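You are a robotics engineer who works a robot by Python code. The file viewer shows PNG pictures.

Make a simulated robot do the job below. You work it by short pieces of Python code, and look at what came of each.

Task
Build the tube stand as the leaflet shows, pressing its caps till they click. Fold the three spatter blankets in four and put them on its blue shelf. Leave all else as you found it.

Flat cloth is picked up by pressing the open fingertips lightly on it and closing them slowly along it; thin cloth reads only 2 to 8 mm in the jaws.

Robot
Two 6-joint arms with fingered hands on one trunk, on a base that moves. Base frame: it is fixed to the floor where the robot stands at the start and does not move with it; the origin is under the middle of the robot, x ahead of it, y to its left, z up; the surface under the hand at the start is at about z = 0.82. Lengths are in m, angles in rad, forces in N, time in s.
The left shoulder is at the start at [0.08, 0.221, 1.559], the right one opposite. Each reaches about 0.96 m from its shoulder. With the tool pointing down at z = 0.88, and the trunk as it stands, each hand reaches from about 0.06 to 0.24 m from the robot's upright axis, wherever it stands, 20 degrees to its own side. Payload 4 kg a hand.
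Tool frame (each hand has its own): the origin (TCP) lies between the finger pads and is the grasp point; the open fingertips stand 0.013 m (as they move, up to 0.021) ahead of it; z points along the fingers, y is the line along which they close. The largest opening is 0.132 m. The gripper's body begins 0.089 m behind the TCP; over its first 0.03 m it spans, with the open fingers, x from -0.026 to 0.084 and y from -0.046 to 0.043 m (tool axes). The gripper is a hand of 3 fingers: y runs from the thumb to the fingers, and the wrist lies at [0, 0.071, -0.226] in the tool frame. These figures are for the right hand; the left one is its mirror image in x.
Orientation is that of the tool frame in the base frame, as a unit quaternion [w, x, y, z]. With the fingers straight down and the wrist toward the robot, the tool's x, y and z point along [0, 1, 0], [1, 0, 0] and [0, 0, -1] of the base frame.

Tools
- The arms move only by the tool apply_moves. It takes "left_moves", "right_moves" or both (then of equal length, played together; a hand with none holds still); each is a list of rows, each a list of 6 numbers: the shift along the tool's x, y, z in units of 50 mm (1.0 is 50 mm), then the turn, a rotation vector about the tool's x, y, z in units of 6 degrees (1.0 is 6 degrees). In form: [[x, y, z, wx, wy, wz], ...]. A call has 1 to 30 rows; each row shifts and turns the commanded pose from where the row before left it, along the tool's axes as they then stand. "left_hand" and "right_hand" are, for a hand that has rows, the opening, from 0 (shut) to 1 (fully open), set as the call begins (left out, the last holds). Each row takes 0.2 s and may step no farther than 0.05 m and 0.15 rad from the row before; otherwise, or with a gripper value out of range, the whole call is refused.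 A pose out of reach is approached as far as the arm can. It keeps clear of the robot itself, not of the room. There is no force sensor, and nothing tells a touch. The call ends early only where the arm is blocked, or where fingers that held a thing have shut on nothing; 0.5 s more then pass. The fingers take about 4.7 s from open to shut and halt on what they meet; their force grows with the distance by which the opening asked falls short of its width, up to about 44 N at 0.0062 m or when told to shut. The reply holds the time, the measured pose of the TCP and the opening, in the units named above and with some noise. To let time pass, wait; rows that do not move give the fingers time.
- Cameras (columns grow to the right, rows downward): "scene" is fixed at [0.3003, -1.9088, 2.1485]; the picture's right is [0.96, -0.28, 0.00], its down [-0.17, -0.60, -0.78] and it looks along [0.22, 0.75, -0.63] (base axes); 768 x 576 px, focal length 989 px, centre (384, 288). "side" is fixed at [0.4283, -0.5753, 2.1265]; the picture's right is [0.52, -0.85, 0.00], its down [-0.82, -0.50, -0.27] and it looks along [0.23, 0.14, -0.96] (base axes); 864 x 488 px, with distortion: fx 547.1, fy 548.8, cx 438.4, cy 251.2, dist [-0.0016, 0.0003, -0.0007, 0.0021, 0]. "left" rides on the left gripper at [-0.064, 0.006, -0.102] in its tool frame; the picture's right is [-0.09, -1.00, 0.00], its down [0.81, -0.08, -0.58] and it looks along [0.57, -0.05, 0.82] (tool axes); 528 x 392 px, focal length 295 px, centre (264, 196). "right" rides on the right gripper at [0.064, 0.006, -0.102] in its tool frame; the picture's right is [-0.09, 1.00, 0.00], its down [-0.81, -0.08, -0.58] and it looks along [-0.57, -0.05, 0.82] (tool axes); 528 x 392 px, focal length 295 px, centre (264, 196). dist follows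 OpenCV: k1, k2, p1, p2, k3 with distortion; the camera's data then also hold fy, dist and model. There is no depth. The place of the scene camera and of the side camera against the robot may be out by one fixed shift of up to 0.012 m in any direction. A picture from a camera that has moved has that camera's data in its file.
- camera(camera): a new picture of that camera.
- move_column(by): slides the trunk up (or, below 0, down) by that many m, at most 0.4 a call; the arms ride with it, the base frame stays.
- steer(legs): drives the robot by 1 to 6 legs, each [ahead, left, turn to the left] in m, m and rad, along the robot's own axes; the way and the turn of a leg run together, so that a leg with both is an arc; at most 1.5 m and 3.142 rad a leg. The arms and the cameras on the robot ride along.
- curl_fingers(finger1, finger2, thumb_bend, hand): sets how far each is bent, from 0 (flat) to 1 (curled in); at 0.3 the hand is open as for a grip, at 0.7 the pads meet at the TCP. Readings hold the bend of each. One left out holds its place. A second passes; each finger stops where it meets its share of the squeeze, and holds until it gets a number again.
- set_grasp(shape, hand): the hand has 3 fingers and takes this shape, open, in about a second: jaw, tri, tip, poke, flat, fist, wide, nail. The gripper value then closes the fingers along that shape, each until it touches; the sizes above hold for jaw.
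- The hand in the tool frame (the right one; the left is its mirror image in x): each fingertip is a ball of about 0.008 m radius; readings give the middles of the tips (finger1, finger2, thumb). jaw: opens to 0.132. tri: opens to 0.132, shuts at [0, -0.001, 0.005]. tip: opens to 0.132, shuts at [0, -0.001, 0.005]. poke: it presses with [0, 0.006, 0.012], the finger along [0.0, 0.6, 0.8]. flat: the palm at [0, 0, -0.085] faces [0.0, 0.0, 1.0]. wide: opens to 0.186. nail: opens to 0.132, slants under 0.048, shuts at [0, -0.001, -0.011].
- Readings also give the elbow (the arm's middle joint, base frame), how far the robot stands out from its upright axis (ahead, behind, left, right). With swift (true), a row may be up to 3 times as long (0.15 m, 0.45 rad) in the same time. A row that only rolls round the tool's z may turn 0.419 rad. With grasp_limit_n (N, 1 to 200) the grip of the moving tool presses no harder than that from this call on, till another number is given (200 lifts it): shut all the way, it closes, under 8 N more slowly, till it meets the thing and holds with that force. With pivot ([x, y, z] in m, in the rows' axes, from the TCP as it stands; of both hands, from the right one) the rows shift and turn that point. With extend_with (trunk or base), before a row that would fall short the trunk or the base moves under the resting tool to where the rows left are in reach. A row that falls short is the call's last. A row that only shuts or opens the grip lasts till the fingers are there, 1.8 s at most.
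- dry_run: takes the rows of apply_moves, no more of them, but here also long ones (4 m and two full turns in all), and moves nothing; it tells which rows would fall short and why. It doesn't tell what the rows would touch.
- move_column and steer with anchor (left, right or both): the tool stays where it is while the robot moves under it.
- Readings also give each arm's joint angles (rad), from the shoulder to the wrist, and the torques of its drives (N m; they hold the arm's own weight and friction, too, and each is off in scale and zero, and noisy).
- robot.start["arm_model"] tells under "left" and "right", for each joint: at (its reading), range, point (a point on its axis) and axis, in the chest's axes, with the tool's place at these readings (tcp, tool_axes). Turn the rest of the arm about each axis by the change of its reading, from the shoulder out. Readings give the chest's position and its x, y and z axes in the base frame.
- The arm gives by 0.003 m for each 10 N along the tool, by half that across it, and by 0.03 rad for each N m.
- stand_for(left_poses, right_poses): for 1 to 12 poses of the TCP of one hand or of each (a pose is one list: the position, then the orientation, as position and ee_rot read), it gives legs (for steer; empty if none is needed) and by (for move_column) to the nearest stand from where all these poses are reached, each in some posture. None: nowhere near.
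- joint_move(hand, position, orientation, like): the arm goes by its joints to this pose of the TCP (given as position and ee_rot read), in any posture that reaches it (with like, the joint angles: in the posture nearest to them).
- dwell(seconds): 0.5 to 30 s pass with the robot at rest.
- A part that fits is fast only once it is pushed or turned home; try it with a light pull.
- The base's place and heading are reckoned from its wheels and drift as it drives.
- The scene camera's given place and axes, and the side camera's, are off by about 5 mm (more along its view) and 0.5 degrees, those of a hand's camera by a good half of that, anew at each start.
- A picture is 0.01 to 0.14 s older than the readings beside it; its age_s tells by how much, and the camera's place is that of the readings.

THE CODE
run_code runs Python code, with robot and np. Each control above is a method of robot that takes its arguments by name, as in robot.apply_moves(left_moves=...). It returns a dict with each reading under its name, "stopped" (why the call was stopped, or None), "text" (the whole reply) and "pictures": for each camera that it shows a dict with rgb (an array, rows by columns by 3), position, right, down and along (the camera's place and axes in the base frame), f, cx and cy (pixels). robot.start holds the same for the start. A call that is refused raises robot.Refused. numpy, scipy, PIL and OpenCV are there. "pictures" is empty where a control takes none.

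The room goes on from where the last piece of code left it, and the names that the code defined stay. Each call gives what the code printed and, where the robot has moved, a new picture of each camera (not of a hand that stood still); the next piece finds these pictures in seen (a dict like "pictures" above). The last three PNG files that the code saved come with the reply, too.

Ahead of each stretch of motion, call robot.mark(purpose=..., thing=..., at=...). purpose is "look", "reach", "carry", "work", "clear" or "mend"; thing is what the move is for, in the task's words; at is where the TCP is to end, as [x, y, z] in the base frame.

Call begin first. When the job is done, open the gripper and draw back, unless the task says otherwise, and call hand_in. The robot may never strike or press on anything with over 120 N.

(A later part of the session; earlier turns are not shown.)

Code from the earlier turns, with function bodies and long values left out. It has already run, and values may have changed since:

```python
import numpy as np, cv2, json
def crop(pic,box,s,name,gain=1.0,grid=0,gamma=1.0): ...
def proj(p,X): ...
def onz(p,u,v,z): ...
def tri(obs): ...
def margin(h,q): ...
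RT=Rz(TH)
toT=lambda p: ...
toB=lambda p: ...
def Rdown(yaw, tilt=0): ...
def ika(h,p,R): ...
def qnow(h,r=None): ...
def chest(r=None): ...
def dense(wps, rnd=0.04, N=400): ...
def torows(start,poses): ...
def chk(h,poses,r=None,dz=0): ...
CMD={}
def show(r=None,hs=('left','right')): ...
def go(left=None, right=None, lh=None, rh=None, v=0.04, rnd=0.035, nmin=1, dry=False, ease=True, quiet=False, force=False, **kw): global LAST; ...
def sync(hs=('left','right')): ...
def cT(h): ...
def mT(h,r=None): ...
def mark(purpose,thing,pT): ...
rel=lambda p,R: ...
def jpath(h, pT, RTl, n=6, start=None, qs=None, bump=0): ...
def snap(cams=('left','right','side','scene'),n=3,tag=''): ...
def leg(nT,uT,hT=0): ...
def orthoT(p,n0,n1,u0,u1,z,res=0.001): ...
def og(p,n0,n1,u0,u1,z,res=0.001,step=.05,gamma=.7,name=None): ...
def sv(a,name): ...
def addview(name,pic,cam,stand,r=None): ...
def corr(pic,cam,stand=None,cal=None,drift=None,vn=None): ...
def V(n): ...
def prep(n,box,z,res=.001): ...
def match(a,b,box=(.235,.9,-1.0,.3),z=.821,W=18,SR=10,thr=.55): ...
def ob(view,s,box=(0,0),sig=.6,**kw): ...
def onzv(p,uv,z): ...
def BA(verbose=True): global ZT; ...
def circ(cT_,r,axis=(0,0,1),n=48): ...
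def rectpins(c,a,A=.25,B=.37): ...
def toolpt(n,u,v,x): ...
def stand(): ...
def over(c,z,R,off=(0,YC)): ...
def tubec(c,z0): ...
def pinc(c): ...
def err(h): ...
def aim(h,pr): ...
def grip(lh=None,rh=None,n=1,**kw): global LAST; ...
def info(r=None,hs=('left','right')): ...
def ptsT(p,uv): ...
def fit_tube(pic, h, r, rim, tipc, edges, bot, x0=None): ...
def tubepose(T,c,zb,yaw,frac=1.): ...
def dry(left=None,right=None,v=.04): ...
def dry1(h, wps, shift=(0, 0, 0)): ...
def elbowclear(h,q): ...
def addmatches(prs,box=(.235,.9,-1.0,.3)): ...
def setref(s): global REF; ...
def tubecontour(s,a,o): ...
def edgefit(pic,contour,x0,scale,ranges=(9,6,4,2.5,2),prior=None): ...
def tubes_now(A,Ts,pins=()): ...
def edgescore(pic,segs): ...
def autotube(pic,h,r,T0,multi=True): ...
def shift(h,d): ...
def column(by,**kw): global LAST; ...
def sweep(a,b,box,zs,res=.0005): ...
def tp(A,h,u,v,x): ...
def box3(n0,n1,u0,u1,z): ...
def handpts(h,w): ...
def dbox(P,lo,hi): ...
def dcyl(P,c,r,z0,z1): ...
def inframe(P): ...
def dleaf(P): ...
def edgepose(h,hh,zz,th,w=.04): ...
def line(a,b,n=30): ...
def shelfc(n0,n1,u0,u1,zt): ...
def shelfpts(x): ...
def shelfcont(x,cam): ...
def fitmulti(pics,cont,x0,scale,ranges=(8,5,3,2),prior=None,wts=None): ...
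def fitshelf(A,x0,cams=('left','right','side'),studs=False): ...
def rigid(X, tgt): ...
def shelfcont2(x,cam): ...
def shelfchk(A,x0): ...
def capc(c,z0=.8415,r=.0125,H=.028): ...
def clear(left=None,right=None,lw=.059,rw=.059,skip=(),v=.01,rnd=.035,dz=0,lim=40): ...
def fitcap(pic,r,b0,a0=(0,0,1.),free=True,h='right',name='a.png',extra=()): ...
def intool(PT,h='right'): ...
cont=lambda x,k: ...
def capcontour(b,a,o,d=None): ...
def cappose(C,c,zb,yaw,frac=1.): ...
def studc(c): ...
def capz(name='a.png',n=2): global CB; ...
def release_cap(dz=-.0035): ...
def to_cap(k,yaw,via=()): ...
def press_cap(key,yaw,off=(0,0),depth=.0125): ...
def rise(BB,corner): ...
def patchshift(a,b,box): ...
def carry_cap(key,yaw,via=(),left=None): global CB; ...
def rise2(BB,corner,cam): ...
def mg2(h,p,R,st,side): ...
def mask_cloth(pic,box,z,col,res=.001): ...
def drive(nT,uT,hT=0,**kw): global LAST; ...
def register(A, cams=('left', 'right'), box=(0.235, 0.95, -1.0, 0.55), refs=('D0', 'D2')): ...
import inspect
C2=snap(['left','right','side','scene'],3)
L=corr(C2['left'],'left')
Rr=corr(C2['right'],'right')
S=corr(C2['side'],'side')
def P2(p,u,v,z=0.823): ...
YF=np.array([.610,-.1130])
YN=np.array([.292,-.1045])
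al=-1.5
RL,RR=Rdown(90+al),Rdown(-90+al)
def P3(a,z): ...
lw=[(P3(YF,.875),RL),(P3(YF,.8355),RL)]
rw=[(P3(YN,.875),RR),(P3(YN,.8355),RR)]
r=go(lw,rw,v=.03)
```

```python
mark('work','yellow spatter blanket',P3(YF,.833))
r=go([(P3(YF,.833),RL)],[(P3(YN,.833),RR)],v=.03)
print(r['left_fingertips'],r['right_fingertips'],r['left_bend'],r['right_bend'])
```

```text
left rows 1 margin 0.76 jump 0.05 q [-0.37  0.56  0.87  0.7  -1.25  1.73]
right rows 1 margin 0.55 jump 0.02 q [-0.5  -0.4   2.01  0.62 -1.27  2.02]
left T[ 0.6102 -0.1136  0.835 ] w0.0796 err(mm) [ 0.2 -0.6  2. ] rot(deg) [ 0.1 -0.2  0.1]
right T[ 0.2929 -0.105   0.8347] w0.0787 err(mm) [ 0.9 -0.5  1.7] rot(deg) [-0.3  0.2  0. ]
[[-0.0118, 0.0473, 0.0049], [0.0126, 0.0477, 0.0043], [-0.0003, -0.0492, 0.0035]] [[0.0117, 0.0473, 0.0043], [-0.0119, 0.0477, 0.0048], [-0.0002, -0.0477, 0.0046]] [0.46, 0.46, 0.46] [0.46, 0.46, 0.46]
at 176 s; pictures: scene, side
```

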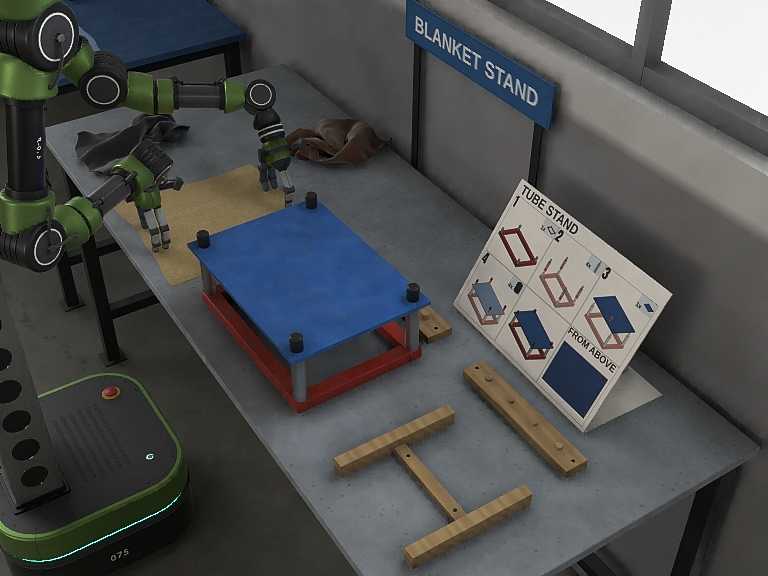

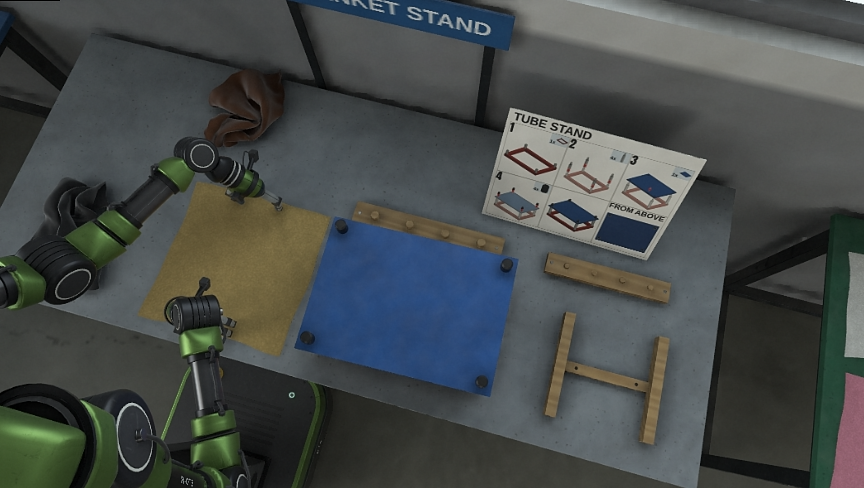

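```python
r=grip(0,0,n=2)
print(r['time_s'],r['left_fingertips'],r['right_fingertips'],r['left_bend'],r['right_bend'])
C3=snap(['left','right'],1); show(C3['r']); sv(np.hstack([C3['left']['rgb'],C3['right']['rgb']]),'lr.png')
```

```text
left T[ 0.6102 -0.1141  0.8342] w0.0022 err(mm) [ 0.2 -1.1  1.2] rot(deg) [-0.1 -0.3  0.1]
right T[ 0.294  -0.1053  0.8344] w0.0029 err(mm) [ 2.  -0.8  1.4] rot(deg) [ 0.   0.  -0.1]
180.9 [[-0.0117, 0.0039, 0.004], [0.0123, 0.0051, 0.0043], [-0.0002, -0.0085, 0.0014]] [[0.012, 0.0074, 0.004], [-0.0125, 0.0062, 0.0052], [-0.0006, -0.0077, 0.0021]] [0.72, 0.72, 0.69] [0.71, 0.71, 0.69]
left T[ 0.6102 -0.1141  0.8342] w0.0022 err(mm) [ 0.2 -1.1  1.2] rot(deg) [-0.1 -0.3  0.1]
right T[ 0.294  -0.1053  0.8344] w0.0029 err(mm) [ 2.  -0.8  1.4] rot(deg) [ 0.   0.  -0.1]
at 181 s; pictures: scene, right, left, side, lr.png
```

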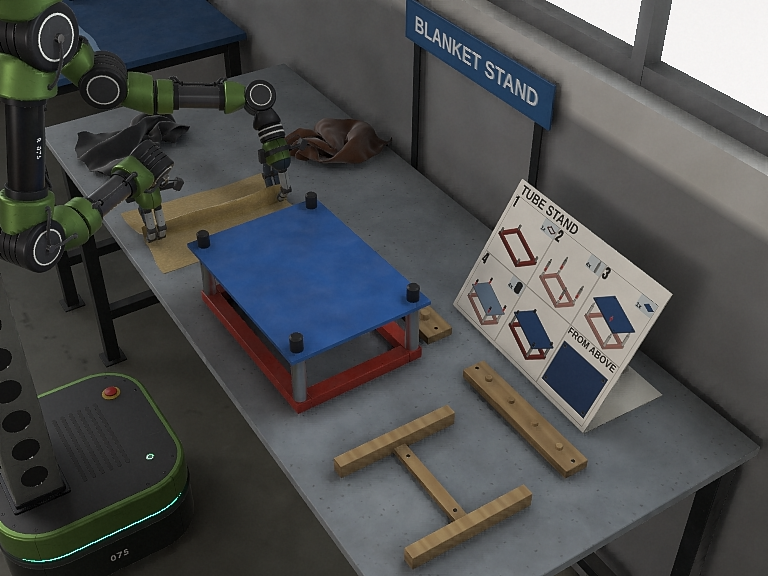

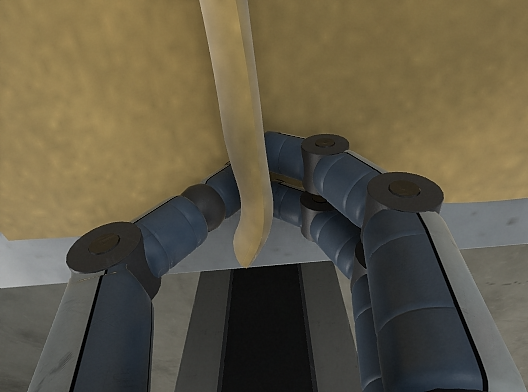

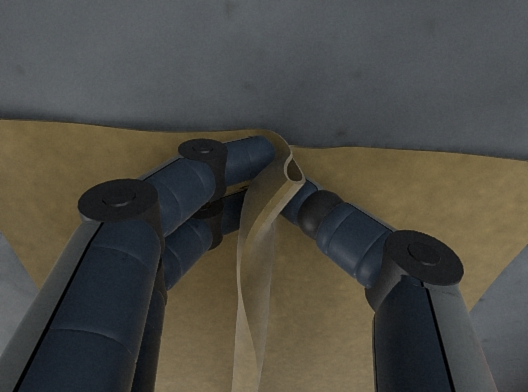

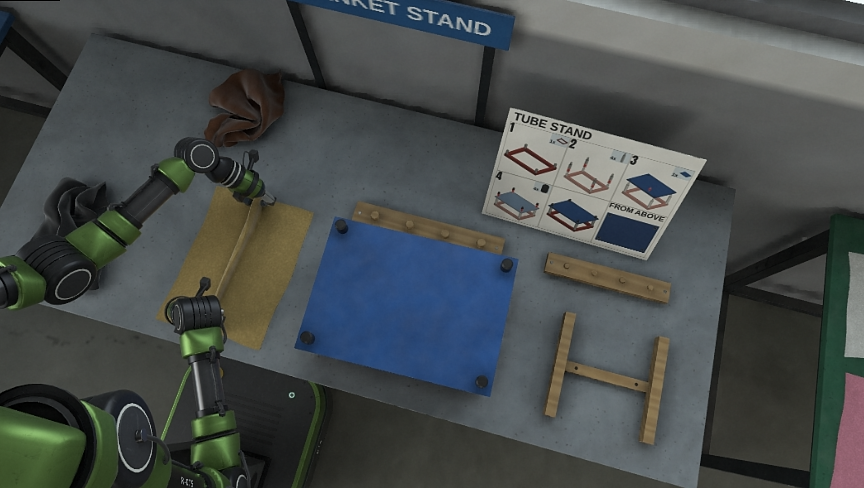

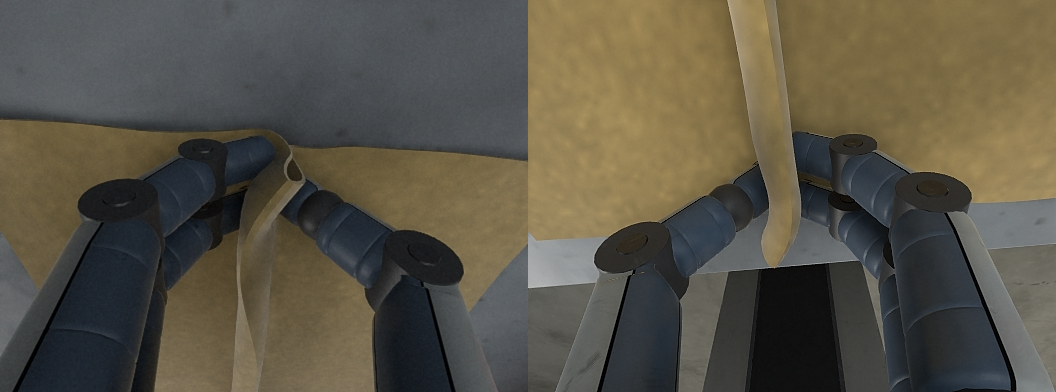

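```python
def dvec(a): return np.array([np.cos(np.radians(a)),np.sin(np.radians(a))])
def pair(c,a,z,sep,lean=0,far='left'):
    # spine along angle a; lean>0: wrists go toward +t (t = a+90), fingers point back
    d=dvec(a); s=1 if far=='left' else -1
    return (P3(np.array(c)+s*d*sep/2,z),Rdown(90+a,-lean)),(P3(np.array(c)-s*d*sep/2,z),Rdown(-90+a,lean))
def pairs(lst,sep,far='left'):
    W=[pair(c,a,z,sep,l,far) for c,a,z,l in lst]
    return [w[0] for w in W],[w[1] for w in W]
c0=(YF+YN)/2; sep=np.linalg.norm(YF-YN); a0=np.degrees(np.arctan2(*(YF-YN)[::-1])); print(c0,sep,a0)
CY=np.array([.452,-.065]); A1=45; t=dvec(A1+90)
cs=CY-.115*t
up=[(c0,a0,.90,0),(c0+(cs-c0)*.1,a0+(A1-a0)*.1,.96,0),(c0+(cs-c0)*.4,a0+(A1-a0)*.4,.995,0),(c0+(cs-c0)*.7,a0+(A1-a0)*.7,1.0,0),(cs,A1,1.0,0)]
dn=[(CY-.095*t,A1,.965,0),(CY-.05*t,A1,.915,8),(CY-.0*t,A1,.872,18),(CY+.025*t,A1,.85,25),(CY+.045*t,A1,.843,25)]
lw,rw=pairs(up,sep); clear(lw,rw,.005,.005)
lw2,rw2=pairs(up+dn,sep); clear(lw2,rw2,.035,.035,lim=60)
dry(lw,rw)
```

```text
[ 0.451  -0.1087] 0.318113580345134 -1.5311263836448832
left margin 0.35 jump 0.04 elbow 0.348 {'table': (3.0, 0.0, 9.0)}
right margin -0.52 jump 0.05 elbow 0.166 {'table': (3.0, 0.0, 9.0)}
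hand-hand 83
left margin 0.36 jump 0.06 elbow 0.191 {'table': (-1.8, 0.98, 9.0)}
right margin -0.5 jump 0.05 elbow 0.166 {'table': (-0.9, 0.98, 0.0)}
hand-hand 83
{'left': (11, np.float64(0.35), np.float64(0.13)), 'right': (11, np.float64(-0.52), np.float64(0.18))} right hand would fall short: row 6, 7, 8, 9, 10, 11 (row 6: joint 5 at its end (1 is at the shoulder); short by 0.007 m and 0.017 rad; no clear posture reaches the last pose from here; it does with the base 0.0 m ahead and -0.2 to the left and the trunk moved by 0.15; with extend_with the robot looks for a place from which the rows are in reach)
at 181 s; pictures: scene, side
```

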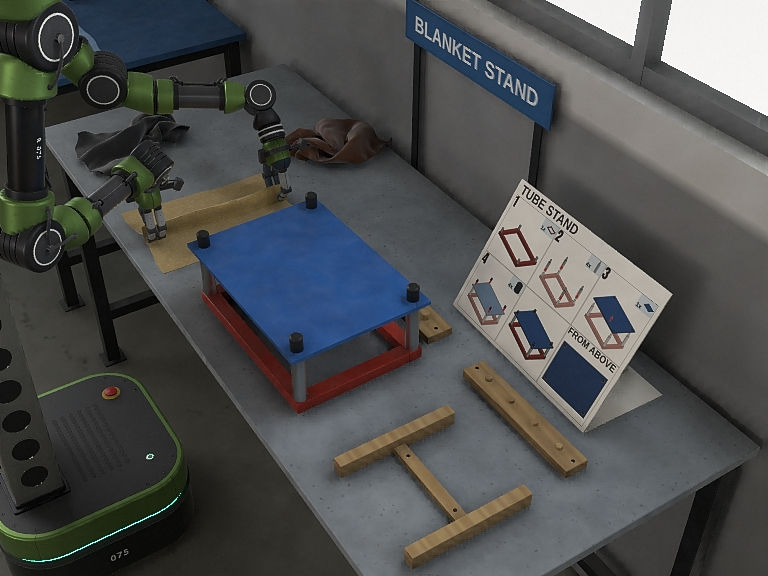

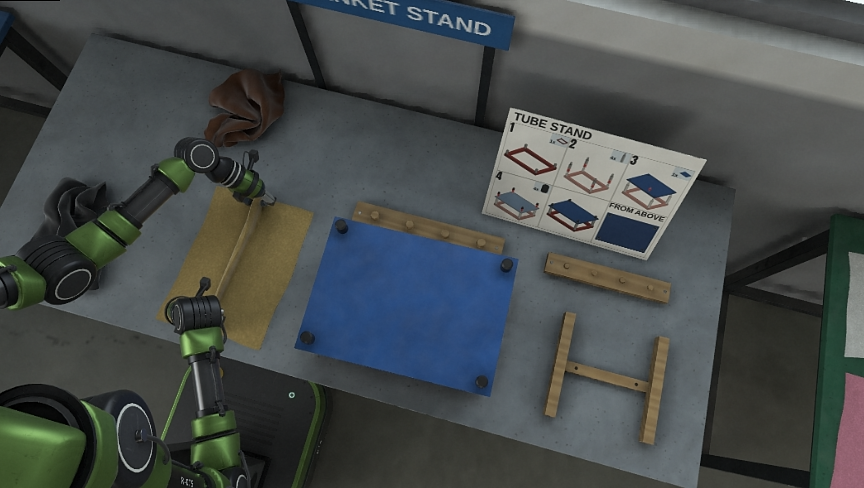

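```python
def chkpath(lw,rw,dz=0,start=None,lo=.005,ro=.005,lim=40,skip=()):
    sav=dict(CMD)
    try:
        for h in CMD: CMD[h]=(CMD[h][0]+[0,0,dz],CMD[h][1]) if start is None else (toB(start[h][0]),RT@start[h][1])
        clear(lw,rw,lo,ro,dz=dz,lim=lim,skip=skip)
    finally: CMD.update(sav)
for dz in (.10,.12,.14):
    z0=.833+dz
    up=[(c0+(cs-c0)*.1,a0+(A1-a0)*.1,max(z0+.02,.97),0),(c0+(cs-c0)*.4,a0+(A1-a0)*.4,.992,0),(c0+(cs-c0)*.7,a0+(A1-a0)*.7,.995,0),(cs,A1,.995,0)]
    print(dz); chkpath(*pairs(up,sep),dz); chkpath(*pairs(up+dn,sep),dz)
```

```text
0.1
left margin 0.45 jump 0.04 elbow 0.334 {}
right margin -0.29 jump 0.05 elbow 0.158 {}
hand-hand 124
left margin 0.47 jump 0.08 elbow 0.217 {'table': (4.5, 0.98, 9.0)}
right margin -0.27 jump 0.05 elbow 0.158 {'table': (5.4, 0.98, 0.0)}
hand-hand 124
0.12
left margin 0.48 jump 0.03 elbow 0.335 {}
right margin -0.24 jump 0.05 elbow 0.157 {}
hand-hand 128
left margin 0.49 jump 0.08 elbow 0.227 {'table': (4.5, 0.98, 9.0)}
right margin -0.22 jump 0.05 elbow 0.157 {'table': (5.4, 0.98, 0.0)}
hand-hand 128
0.14
left margin 0.5 jump 0.03 elbow 0.336 {}
right margin -0.19 jump 0.05 elbow 0.157 {}
hand-hand 128
left margin 0.52 jump 0.09 elbow 0.239 {'table': (4.5, 0.98, 9.0)}
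right margin -0.17 jump 0.05 elbow 0.157 {'table': (5.4, 0.98, 0.0)}
hand-hand 128
at 181 s; pictures: none, as the robot has not moved
```

```python
def qpath(h,w,dz=0):
    c,Rc=chest(); c=c+[0,0,dz]; q=qnow(h)
    for p,R in w:
        s=ika(h,Rc.T@(toB(p)-c),Rc.T@RT@R)
        if not s: print('  none',p); continue
        q=min(s,key=lambda x:np.abs(x-q).sum()); print('  ',h,np.round(p,3),np.round(q,2),'m %.2f'%margin(h,q),'ec %.2f'%elbowclear(h,q))
lw,rw=pairs(up+dn,sep); qpath('right',rw,.12); qpath('left',lw,.12)
```

```text
   right [ 0.3   -0.121  0.993] [-0.41 -0.39  2.12  0.65 -1.47  1.96] m 0.45 ec 0.17
   right [ 0.332 -0.17   0.992] [-0.18 -0.3   2.05  0.71 -1.78  1.6 ] m 0.22 ec 0.16
   right [ 0.372 -0.217  0.995] [-0.02 -0.16  1.94  0.69 -2.06  1.31] m -0.05 ec 0.18
   right [ 0.421 -0.259  0.995] [ 0.06  0.01  1.76  0.58 -2.25  0.99] m -0.24 ec 0.23
   right [ 0.407 -0.245  0.965] [ 0.03 -0.03  1.72  0.56 -2.16  0.97] m -0.15 ec 0.21
   right [ 0.375 -0.213  0.915] [-0.14 -0.16  1.73  0.47 -1.89  1.01] m 0.12 ec 0.18
   right [ 0.34  -0.177  0.872] [-0.41 -0.26  1.7   0.36 -1.58  1.19] m 0.42 ec 0.18
   right [ 0.322 -0.16   0.85 ] [-0.61 -0.28  1.64  0.26 -1.42  1.35] m 0.59 ec 0.19
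   right [ 0.308 -0.146  0.843] [-0.68 -0.28  1.62  0.27 -1.38  1.42] m 0.63 ec 0.19
   left [ 0.618 -0.104  0.993] [-0.35  0.53  1.04  0.66 -1.32  1.87] m 0.69 ec 0.36
   left [ 0.636 -0.077  0.992] [-0.31  0.51  1.07  0.61 -1.21  2.05] m 0.80 ec 0.36
   left [ 0.645 -0.053  0.995] [-0.28  0.47  1.14  0.51 -1.12  2.27] m 0.73 ec 0.35
   left [ 0.646 -0.034  0.995] [-0.27  0.42  1.21  0.38 -1.04  2.53] m 0.48 ec 0.33
   left [ 0.632 -0.02   0.965] [-0.25  0.37  1.2   0.41 -0.99  2.48] m 0.53 ec 0.32
   left [0.6   0.012 0.915] [-0.17  0.21  1.25  0.63 -0.84  2.23] m 0.77 ec 0.28
   left [0.564 0.047 0.872] [-0.03  0.07  1.23  1.03 -0.75  1.79] m 1.19 ec 0.24
   left [0.547 0.065 0.85 ] [ 0.06  0.03  1.15  1.33 -0.78  1.45] m 1.11 ec 0.23
   left [0.533 0.079 0.843] [ 0.1   0.01  1.15  1.34 -0.82  1.41] m 1.12 ec 0.23
at 181 s; pictures: none, as the robot has not moved
```

```python
dz=.12; z0=.833+dz
cs=CY-.105*t
up=[(c0+(cs-c0)*.1,a0+(A1-a0)*.1,.98,2),(c0+(cs-c0)*.4,a0+(A1-a0)*.4,.995,8),(c0+(cs-c0)*.7,a0+(A1-a0)*.7,.995,15),(cs,A1,.995,22)]
dn=[(CY-.085*t,A1,.962,23),(CY-.045*t,A1,.915,25),(CY-.0*t,A1,.872,25),(CY+.025*t,A1,.852,25),(CY+.045*t,A1,.846,25)]
chkpath(*pairs(up+dn,sep),dz)
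lw,rw=pairs(up,sep)
mark('work','yellow spatter blanket',lw[-1][0])
r=column(dz); show(r); print(chest()[0])
C4=snap(['left','right','scene'],1); sv(np.hstack([C4['left']['rgb'],C4['right']['rgb']]),'lr.png')
```

```text
left margin 0.73 jump 0.04 elbow 0.225 {'table': (7.5, 0.98, 9.0)}
right margin 0.03 jump 0.05 elbow 0.166 {'table': (8.4, 0.98, 0.0)}
hand-hand 126
left T[ 0.6091 -0.1135  0.9506] w0.0021 err(mm) [-0.9 -0.5 -2.6] rot(deg) [ 0.1 -0.   0. ]
right T[ 0.293  -0.106   0.9513] w0.0027 err(mm) [ 1.  -1.5 -1.9] rot(deg) [0.  0.1 0. ]
chest 1.5623
left T[ 0.6091 -0.1135  0.9506] w0.0021 err(mm) [-0.9 -0.5 -2.6] rot(deg) [ 0.1 -0.   0. ]
right T[ 0.293  -0.106   0.9513] w0.0027 err(mm) [ 1.  -1.5 -1.9] rot(deg) [0.  0.1 0. ]
[ 0.0295 -0.0625  1.5623]
at 183 s; pictures: scene, right, left, side, lr.png
```

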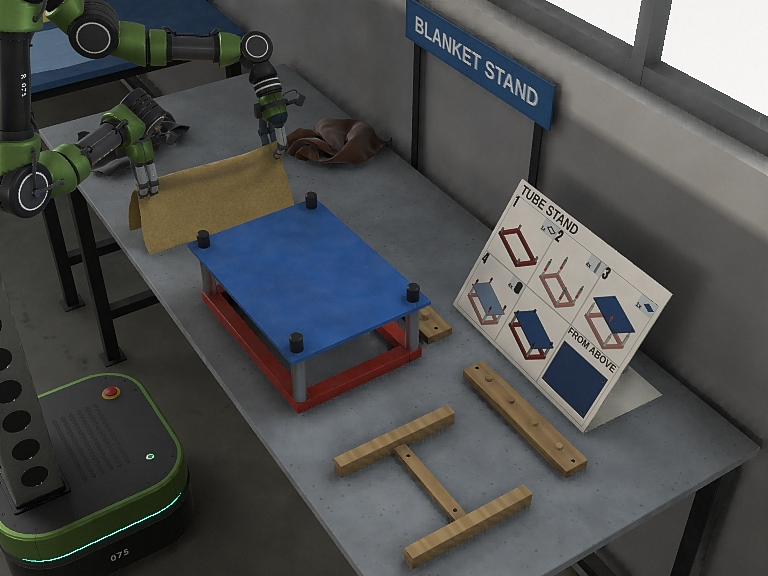

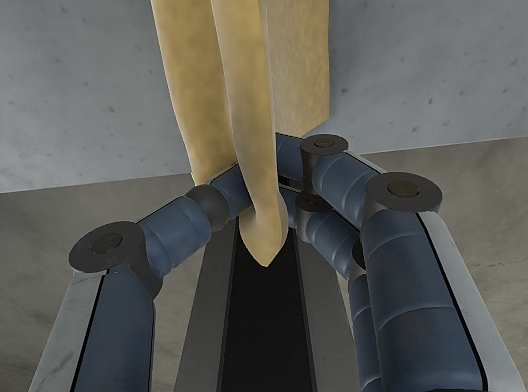

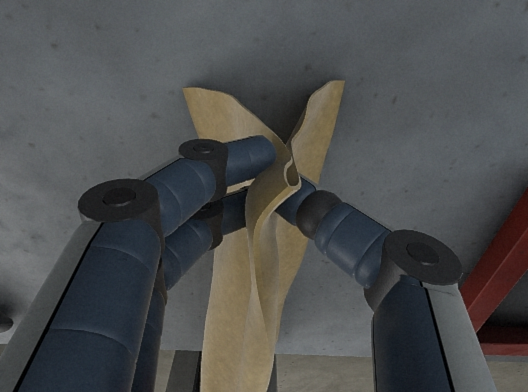

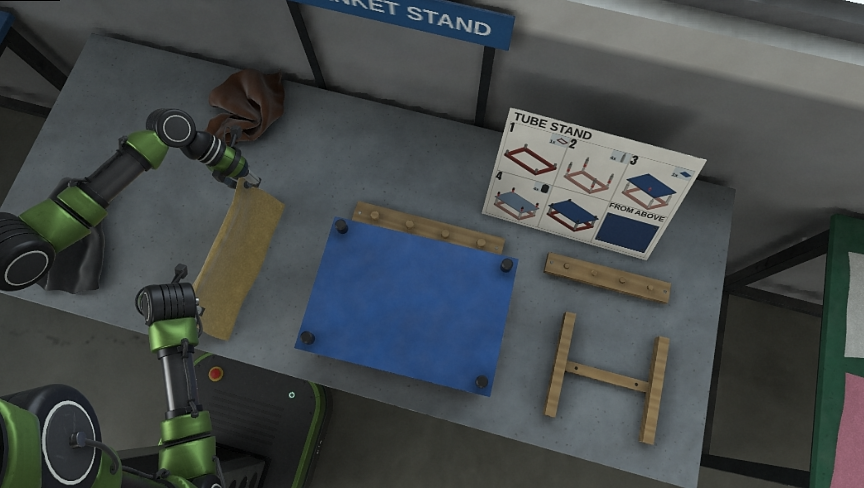

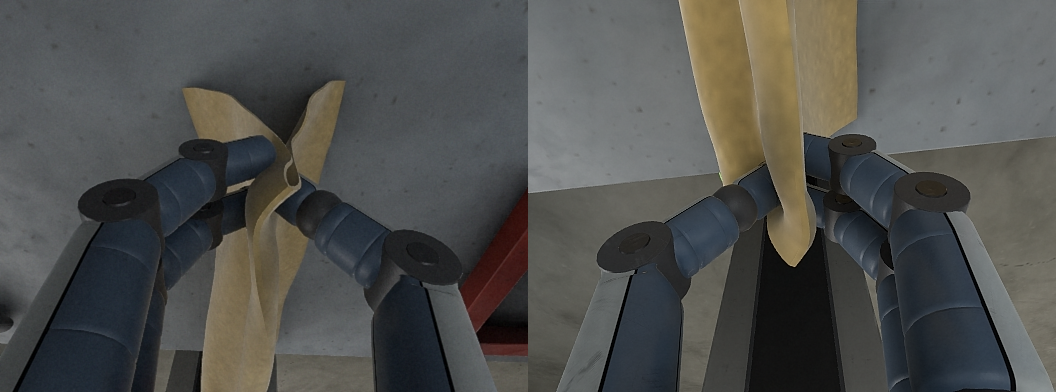

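```python
up=[(c0+(cs-c0)*.1,a0+(A1-a0)*.1,.985,2),(c0+(cs-c0)*.4,a0+(A1-a0)*.4,.998,9),(c0+(cs-c0)*.7,a0+(A1-a0)*.7,.998,17),(cs,A1,.995,24)]
lw,rw=pairs(up,sep)
r=go(lw,rw,v=.03)
```

```text
left rows 12 margin 0.72 jump 0.09 q [-0.17  0.19  1.41  0.86 -0.77  2.14]
right rows 12 margin 0.05 jump 0.12 q [-0.17 -0.18  1.99  0.25 -1.96  1.04]
left T[ 0.6384 -0.0272  0.9936] w0.0020 err(mm) [-0.3 -0.4 -1.4] rot(deg) [ 0.1  0.1 -0.1]
right T[ 0.4152 -0.252   0.9937] w0.0026 err(mm) [ 1.4 -0.2 -1.3] rot(deg) [-0.1 -0.1  0.2]
at 187 s; pictures: scene, right, left, side
```

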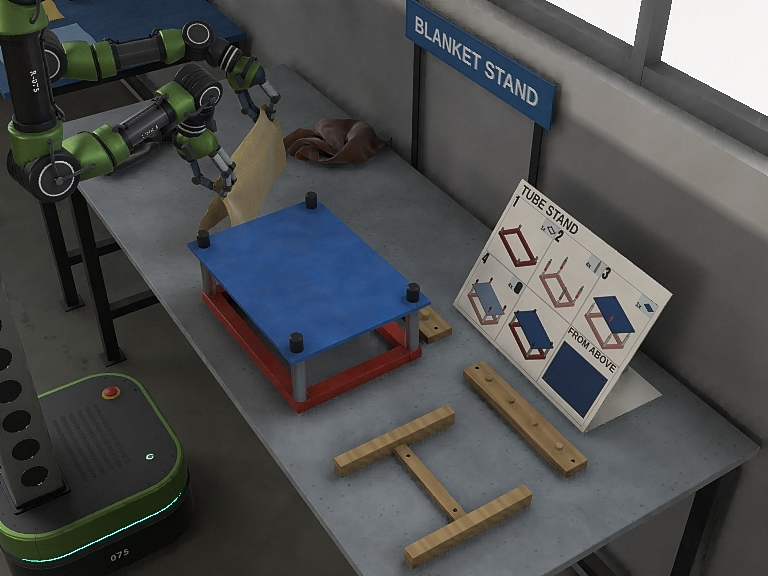

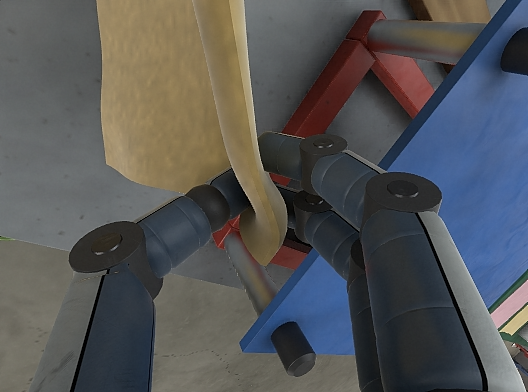

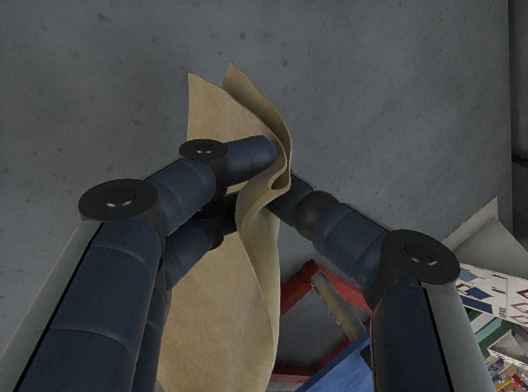

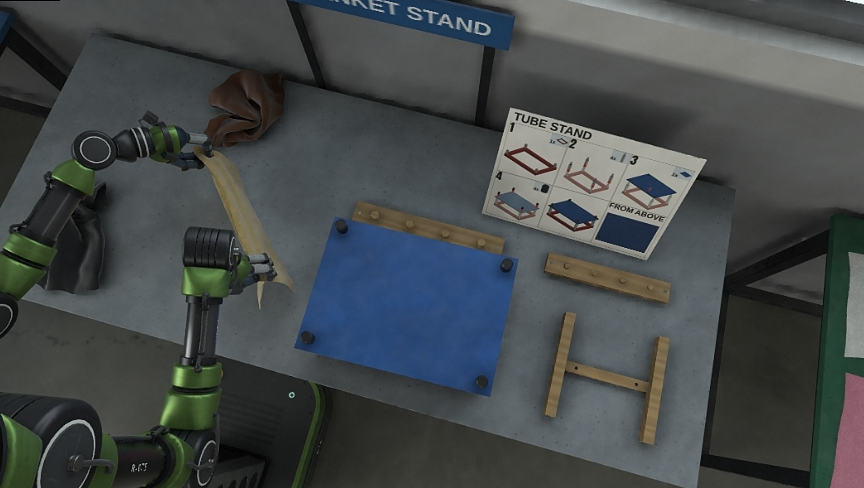

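```python
C5=snap(['left','right','side','scene'],2)
L=corr(C5['left'],'left'); Rr=corr(C5['right'],'right'); S=corr(C5['side'],'side'); Sc=corr(C5['scene'],'scene')
crop(C5['side'],(180,130,320,330),4,'a.png'); crop(C5['scene'],(170,90,310,260),5,'b.png')
x=tri([(Rr,105,163),(S,260,309)]); print(x)
```

```text
(array([ 0.3984, -0.1135,  0.8799]), array([0.002, 0.002]))
at 188 s; pictures: a.png, b.png
```

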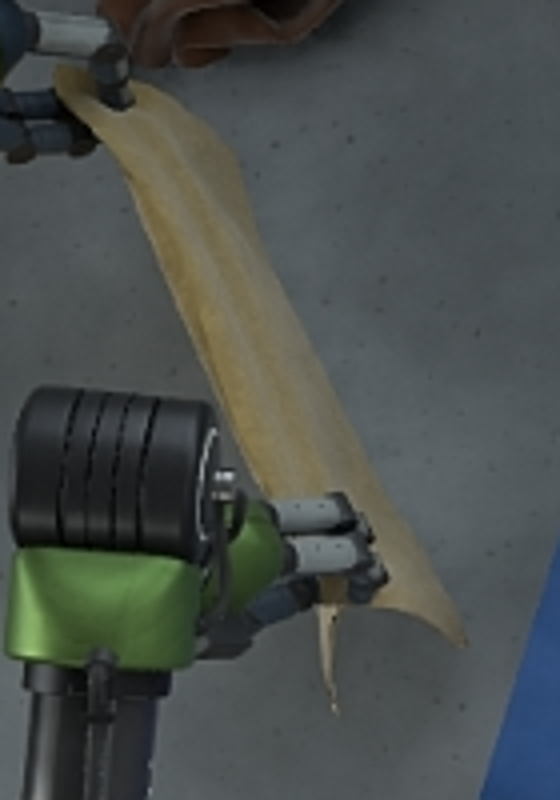

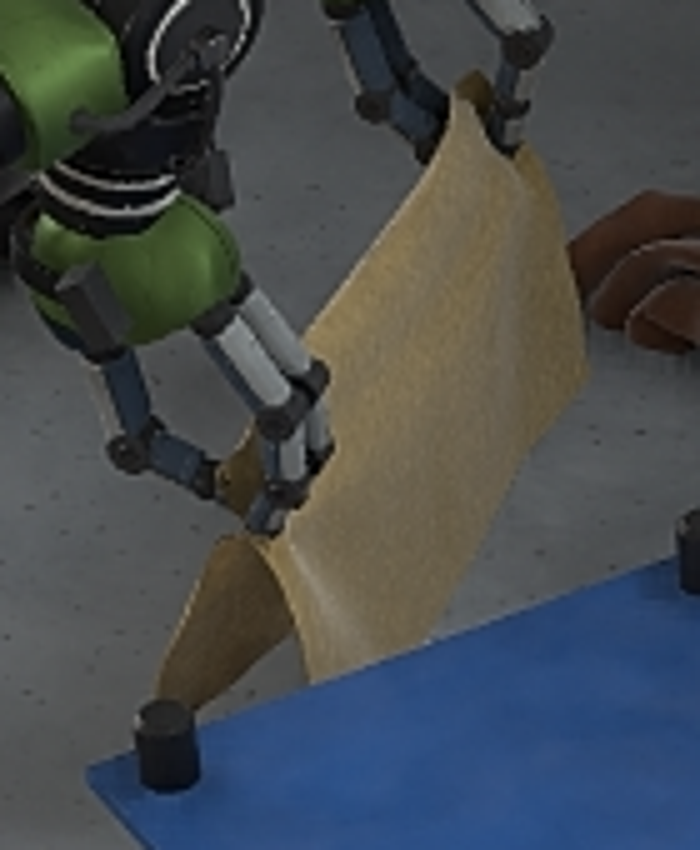

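```python
d=dvec(A1); CY=np.array([.452,-.065])+.018*d
dn1=[(CY-.118*t,A1,.972,24),(CY-.07*t,A1,.953,25),(CY-.02*t,A1,.912,25)]
dn2=[(CY+.025*t,A1,.868,25),(CY+.05*t,A1,.85,25),(CY+.068*t,A1,.846,25)]
clear(*pairs(dn1+dn2,sep),.005,.005)
lw,rw=pairs(dn1,sep); r=go(lw,rw,v=.025)
```

```text
left margin 0.87 jump 0.05 elbow 0.226 {'table': (7.5, 0.96, 9.0)}
right margin 0.06 jump 0.03 elbow 0.175 {'table': (8.4, 0.96, 0.0)}
hand-hand 174
left rows 7 margin 0.9 jump 0.08 q [ 0.    0.08  1.29  1.15 -0.79  1.73]
right rows 7 margin 0.07 jump 0.07 q [-0.46 -0.24  1.8   0.25 -1.64  1.27]
left T[0.5913 0.0456 0.9102] w0.0020 err(mm) [-0.1 -0.5 -1.8] rot(deg) [ 0.1 -0.1 -0.3]
right T[ 0.368  -0.1795  0.9111] w0.0026 err(mm) [ 1.6 -0.6 -0.9] rot(deg) [-0.2 -0.1  0.1]
at 190 s; pictures: scene, right, left, side
```

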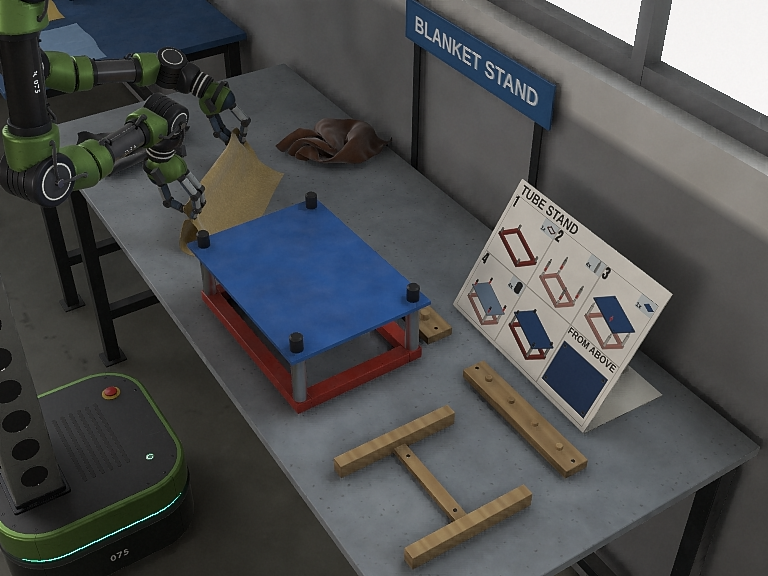

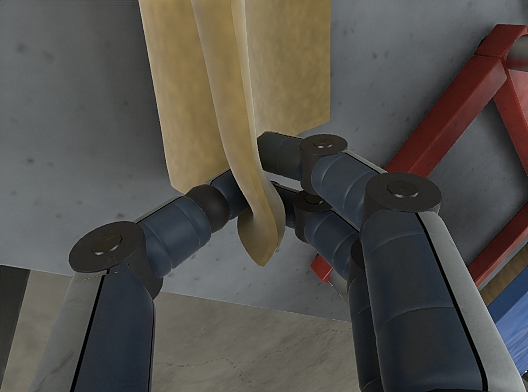

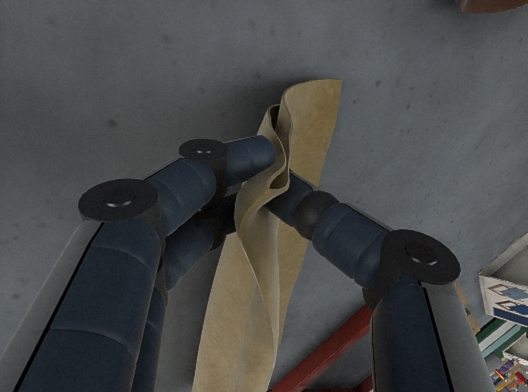

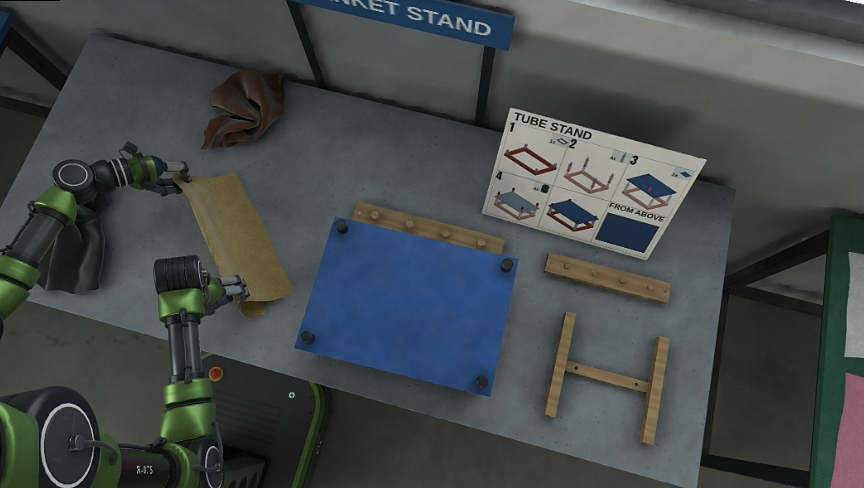

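```python
C6=snap(['left','right','side','scene'],3)
crop(C6['side'],(160,150,320,340),5,'a.png'); crop(C6['scene'],(160,110,300,270),5,'b.png'); crop(C6['right'],(100,0,380,280),3,'c.png')
L=corr(C6['left'],'left'); Rr=corr(C6['right'],'right'); S=corr(C6['side'],'side'); Sc=corr(C6['scene'],'scene')
def st(p): p=np.array(p)[:2]-CY; return np.round([p@t,p@d],3)
for nm,p in [('top far',P2(L,340,80)),('top near',P2(Rr,330,121)),('low near',P2(Rr,170,186)),('side low',P2(S,245,316)),('side low2',P2(S,265,311))]: print(nm,p,st(p))
```

```text
top far [ 0.6732 -0.0136  0.823 ] [-0.12   0.175]
top near [ 0.4183 -0.2673  0.823 ] [-0.119 -0.185]
low near [ 0.3164 -0.1849  0.823 ] [ 0.011 -0.199]
side low [ 0.3315 -0.1726  0.823 ] [ 0.009 -0.179]
side low2 [ 0.3554 -0.2149  0.823 ] [-0.038 -0.192]
at 190 s; pictures: a.png, b.png, c.png
```

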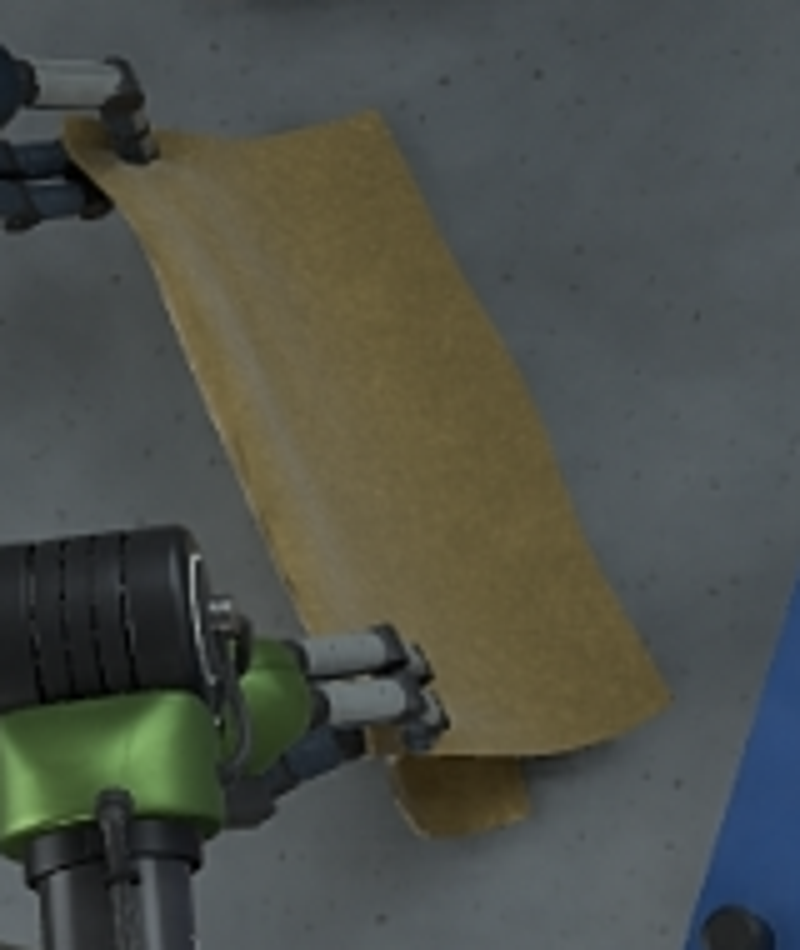

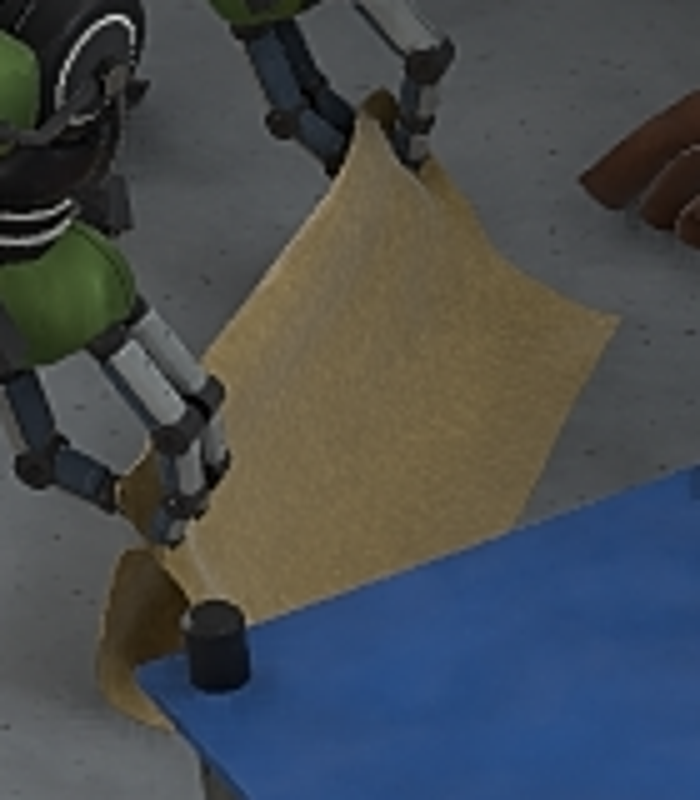

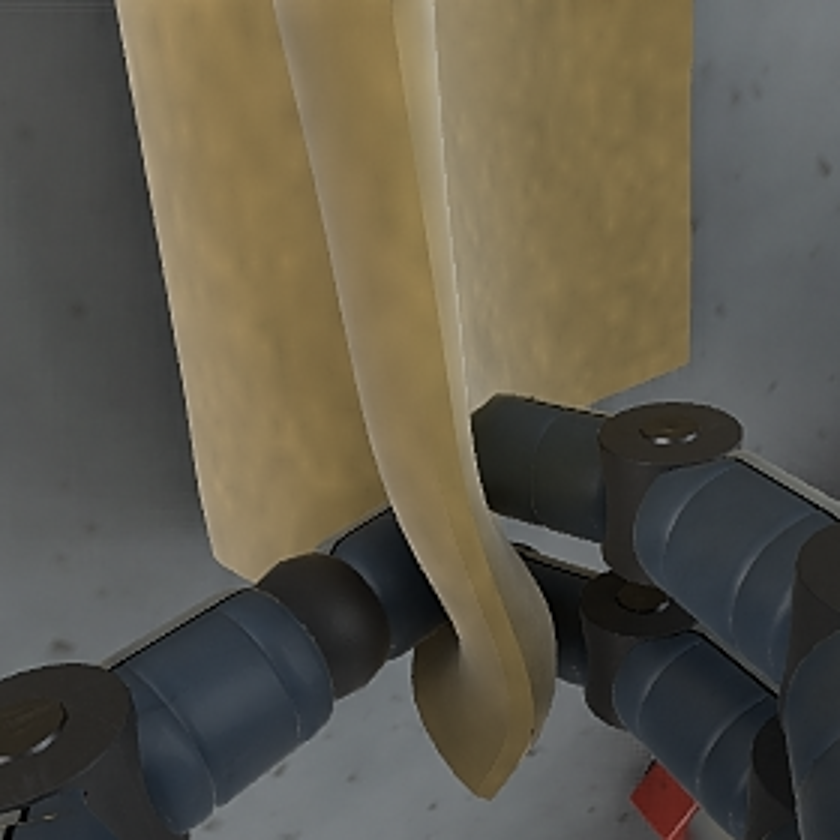

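```python
for px in [(105,182),(104,230),(103,260),(98,288)]: p=P2(S,*px,0.83); print(px,p,st(p))
og(corr(C2['side'],'side'),.2,.97,-.35,.56,.825,res=.001,name='o.png');
```

```text
(105, 182) [0.5609 0.2932 0.83  ] [0.176 0.312]
(104, 230) [0.4415 0.2413 0.83  ] [0.224 0.191]
(103, 260) [0.3696 0.2112 0.83  ] [0.254 0.119]
(98, 288) [0.3019 0.1934 0.83  ] [0.289 0.059]
at 190 s; pictures: o.png
```

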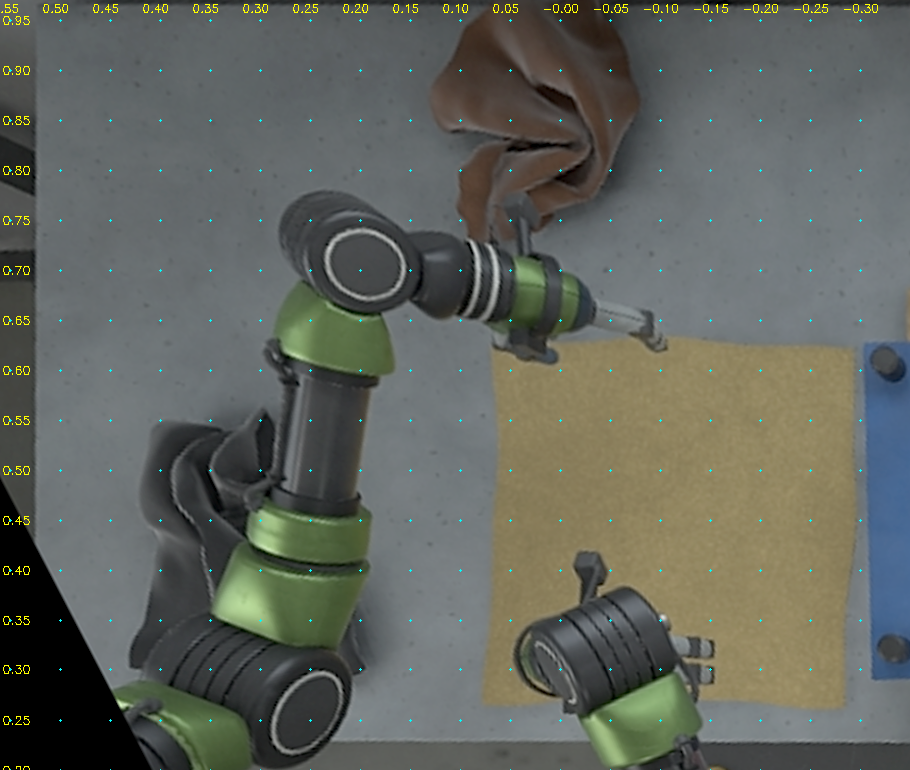

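```python
dn2=[(CY+.03*t+.003*d,A1,.875,25),(CY+.07*t+.006*d,A1,.852,25),(CY+.102*t+.008*d,A1,.846,25)]
lw,rw=pairs(dn2,sep); clear(lw,rw,.005,.005); qpath('right',rw)
r=go(lw,rw,v=.025)
```

```text
left margin 1.02 jump 0.03 elbow 0.218 {'table': (7.5, 0.94, 9.0)}
right margin 0.38 jump 0.03 elbow 0.179 {'table': (8.4, 0.94, 0.0)}
hand-hand 152
   right [ 0.333 -0.141  0.875] [-0.64 -0.25  1.69  0.26 -1.49  1.4 ] m 0.52 ec 0.19
   right [ 0.307 -0.111  0.852] [-0.78 -0.23  1.61  0.27 -1.39  1.52] m 0.62 ec 0.19
   right [ 0.286 -0.087  0.846] [-0.89 -0.22  1.58  0.27 -1.34  1.63] m 0.67 ec 0.20
left rows 7 margin 1.02 jump 0.08 q [ 0.29 -0.03  1.2   1.29 -0.98  1.37]
right rows 7 margin 0.4 jump 0.08 q [-0.89 -0.22  1.58  0.27 -1.34  1.63]
left T[0.5107 0.1384 0.8439] w0.0020 err(mm) [-0.   0.5 -2.1] rot(deg) [ 0.1 -0.  -0.4]
right T[ 0.2879 -0.0869  0.8452] w0.0025 err(mm) [ 2.1  0.1 -0.8] rot(deg) [-0.1 -0.2  0.1]
at 192 s; pictures: scene, right, left, side
```

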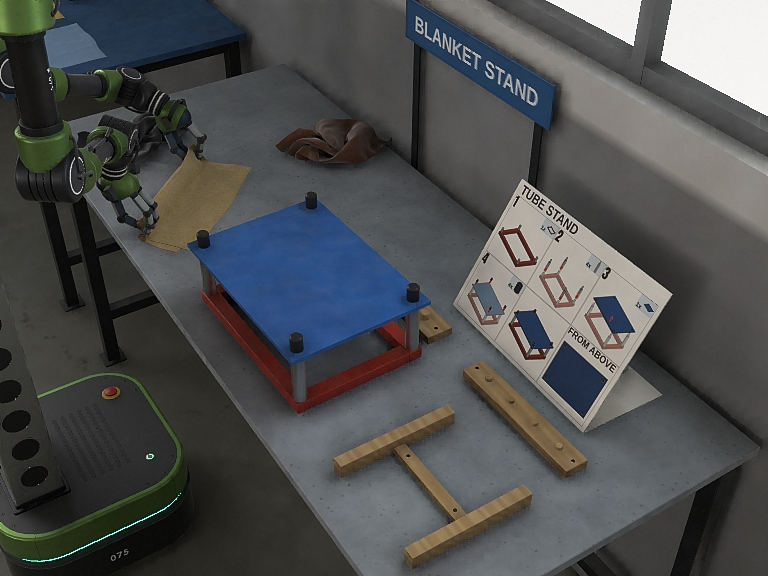

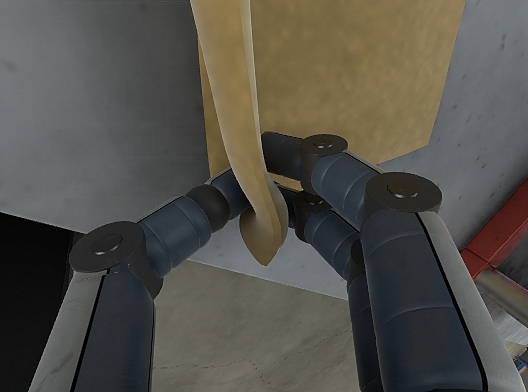

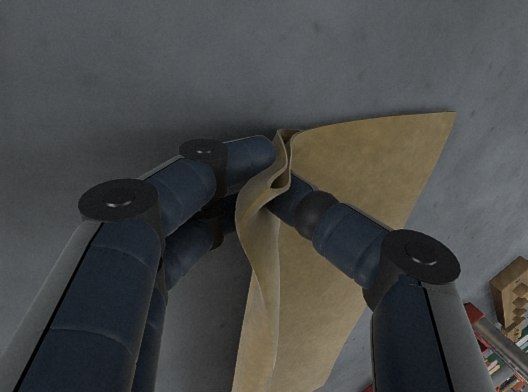

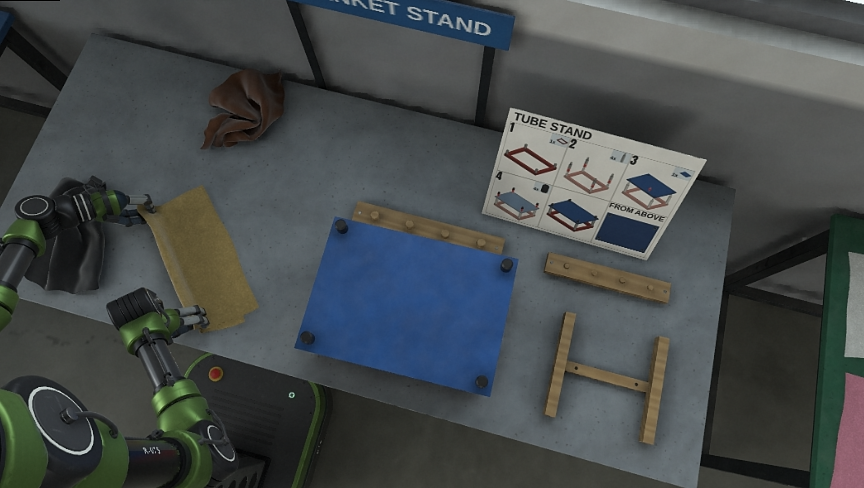

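```python
C7=snap(['left','right','side','scene'],4)
crop(C7['side'],(130,170,280,350),5,'a.png'); crop(C7['scene'],(110,130,270,270),5,'b.png')
L=corr(C7['left'],'left'); Rr=corr(C7['right'],'right'); S=corr(C7['side'],'side'); Sc=corr(C7['scene'],'scene')
for nm,p in [('top far',P2(L,456,112)),('top near',P2(Rr,430,144)),('low bulge',P2(Rr,210,178,.83)),('side low',P2(S,245,322)),('side top',P2(S,258,307))]: print(nm,p,st(p))
```

```text
top far [0.6182 0.0506 0.823 ] [-0.036  0.181]
top near [ 0.3581 -0.1991  0.823 ] [-0.028 -0.179]
low bulge [ 0.2745 -0.0748  0.83  ] [ 0.119 -0.15 ]
side low [ 0.3179 -0.1777  0.823 ] [ 0.015 -0.193]
side top [ 0.3601 -0.1952  0.823 ] [-0.027 -0.175]
at 192 s; pictures: a.png, b.png
```

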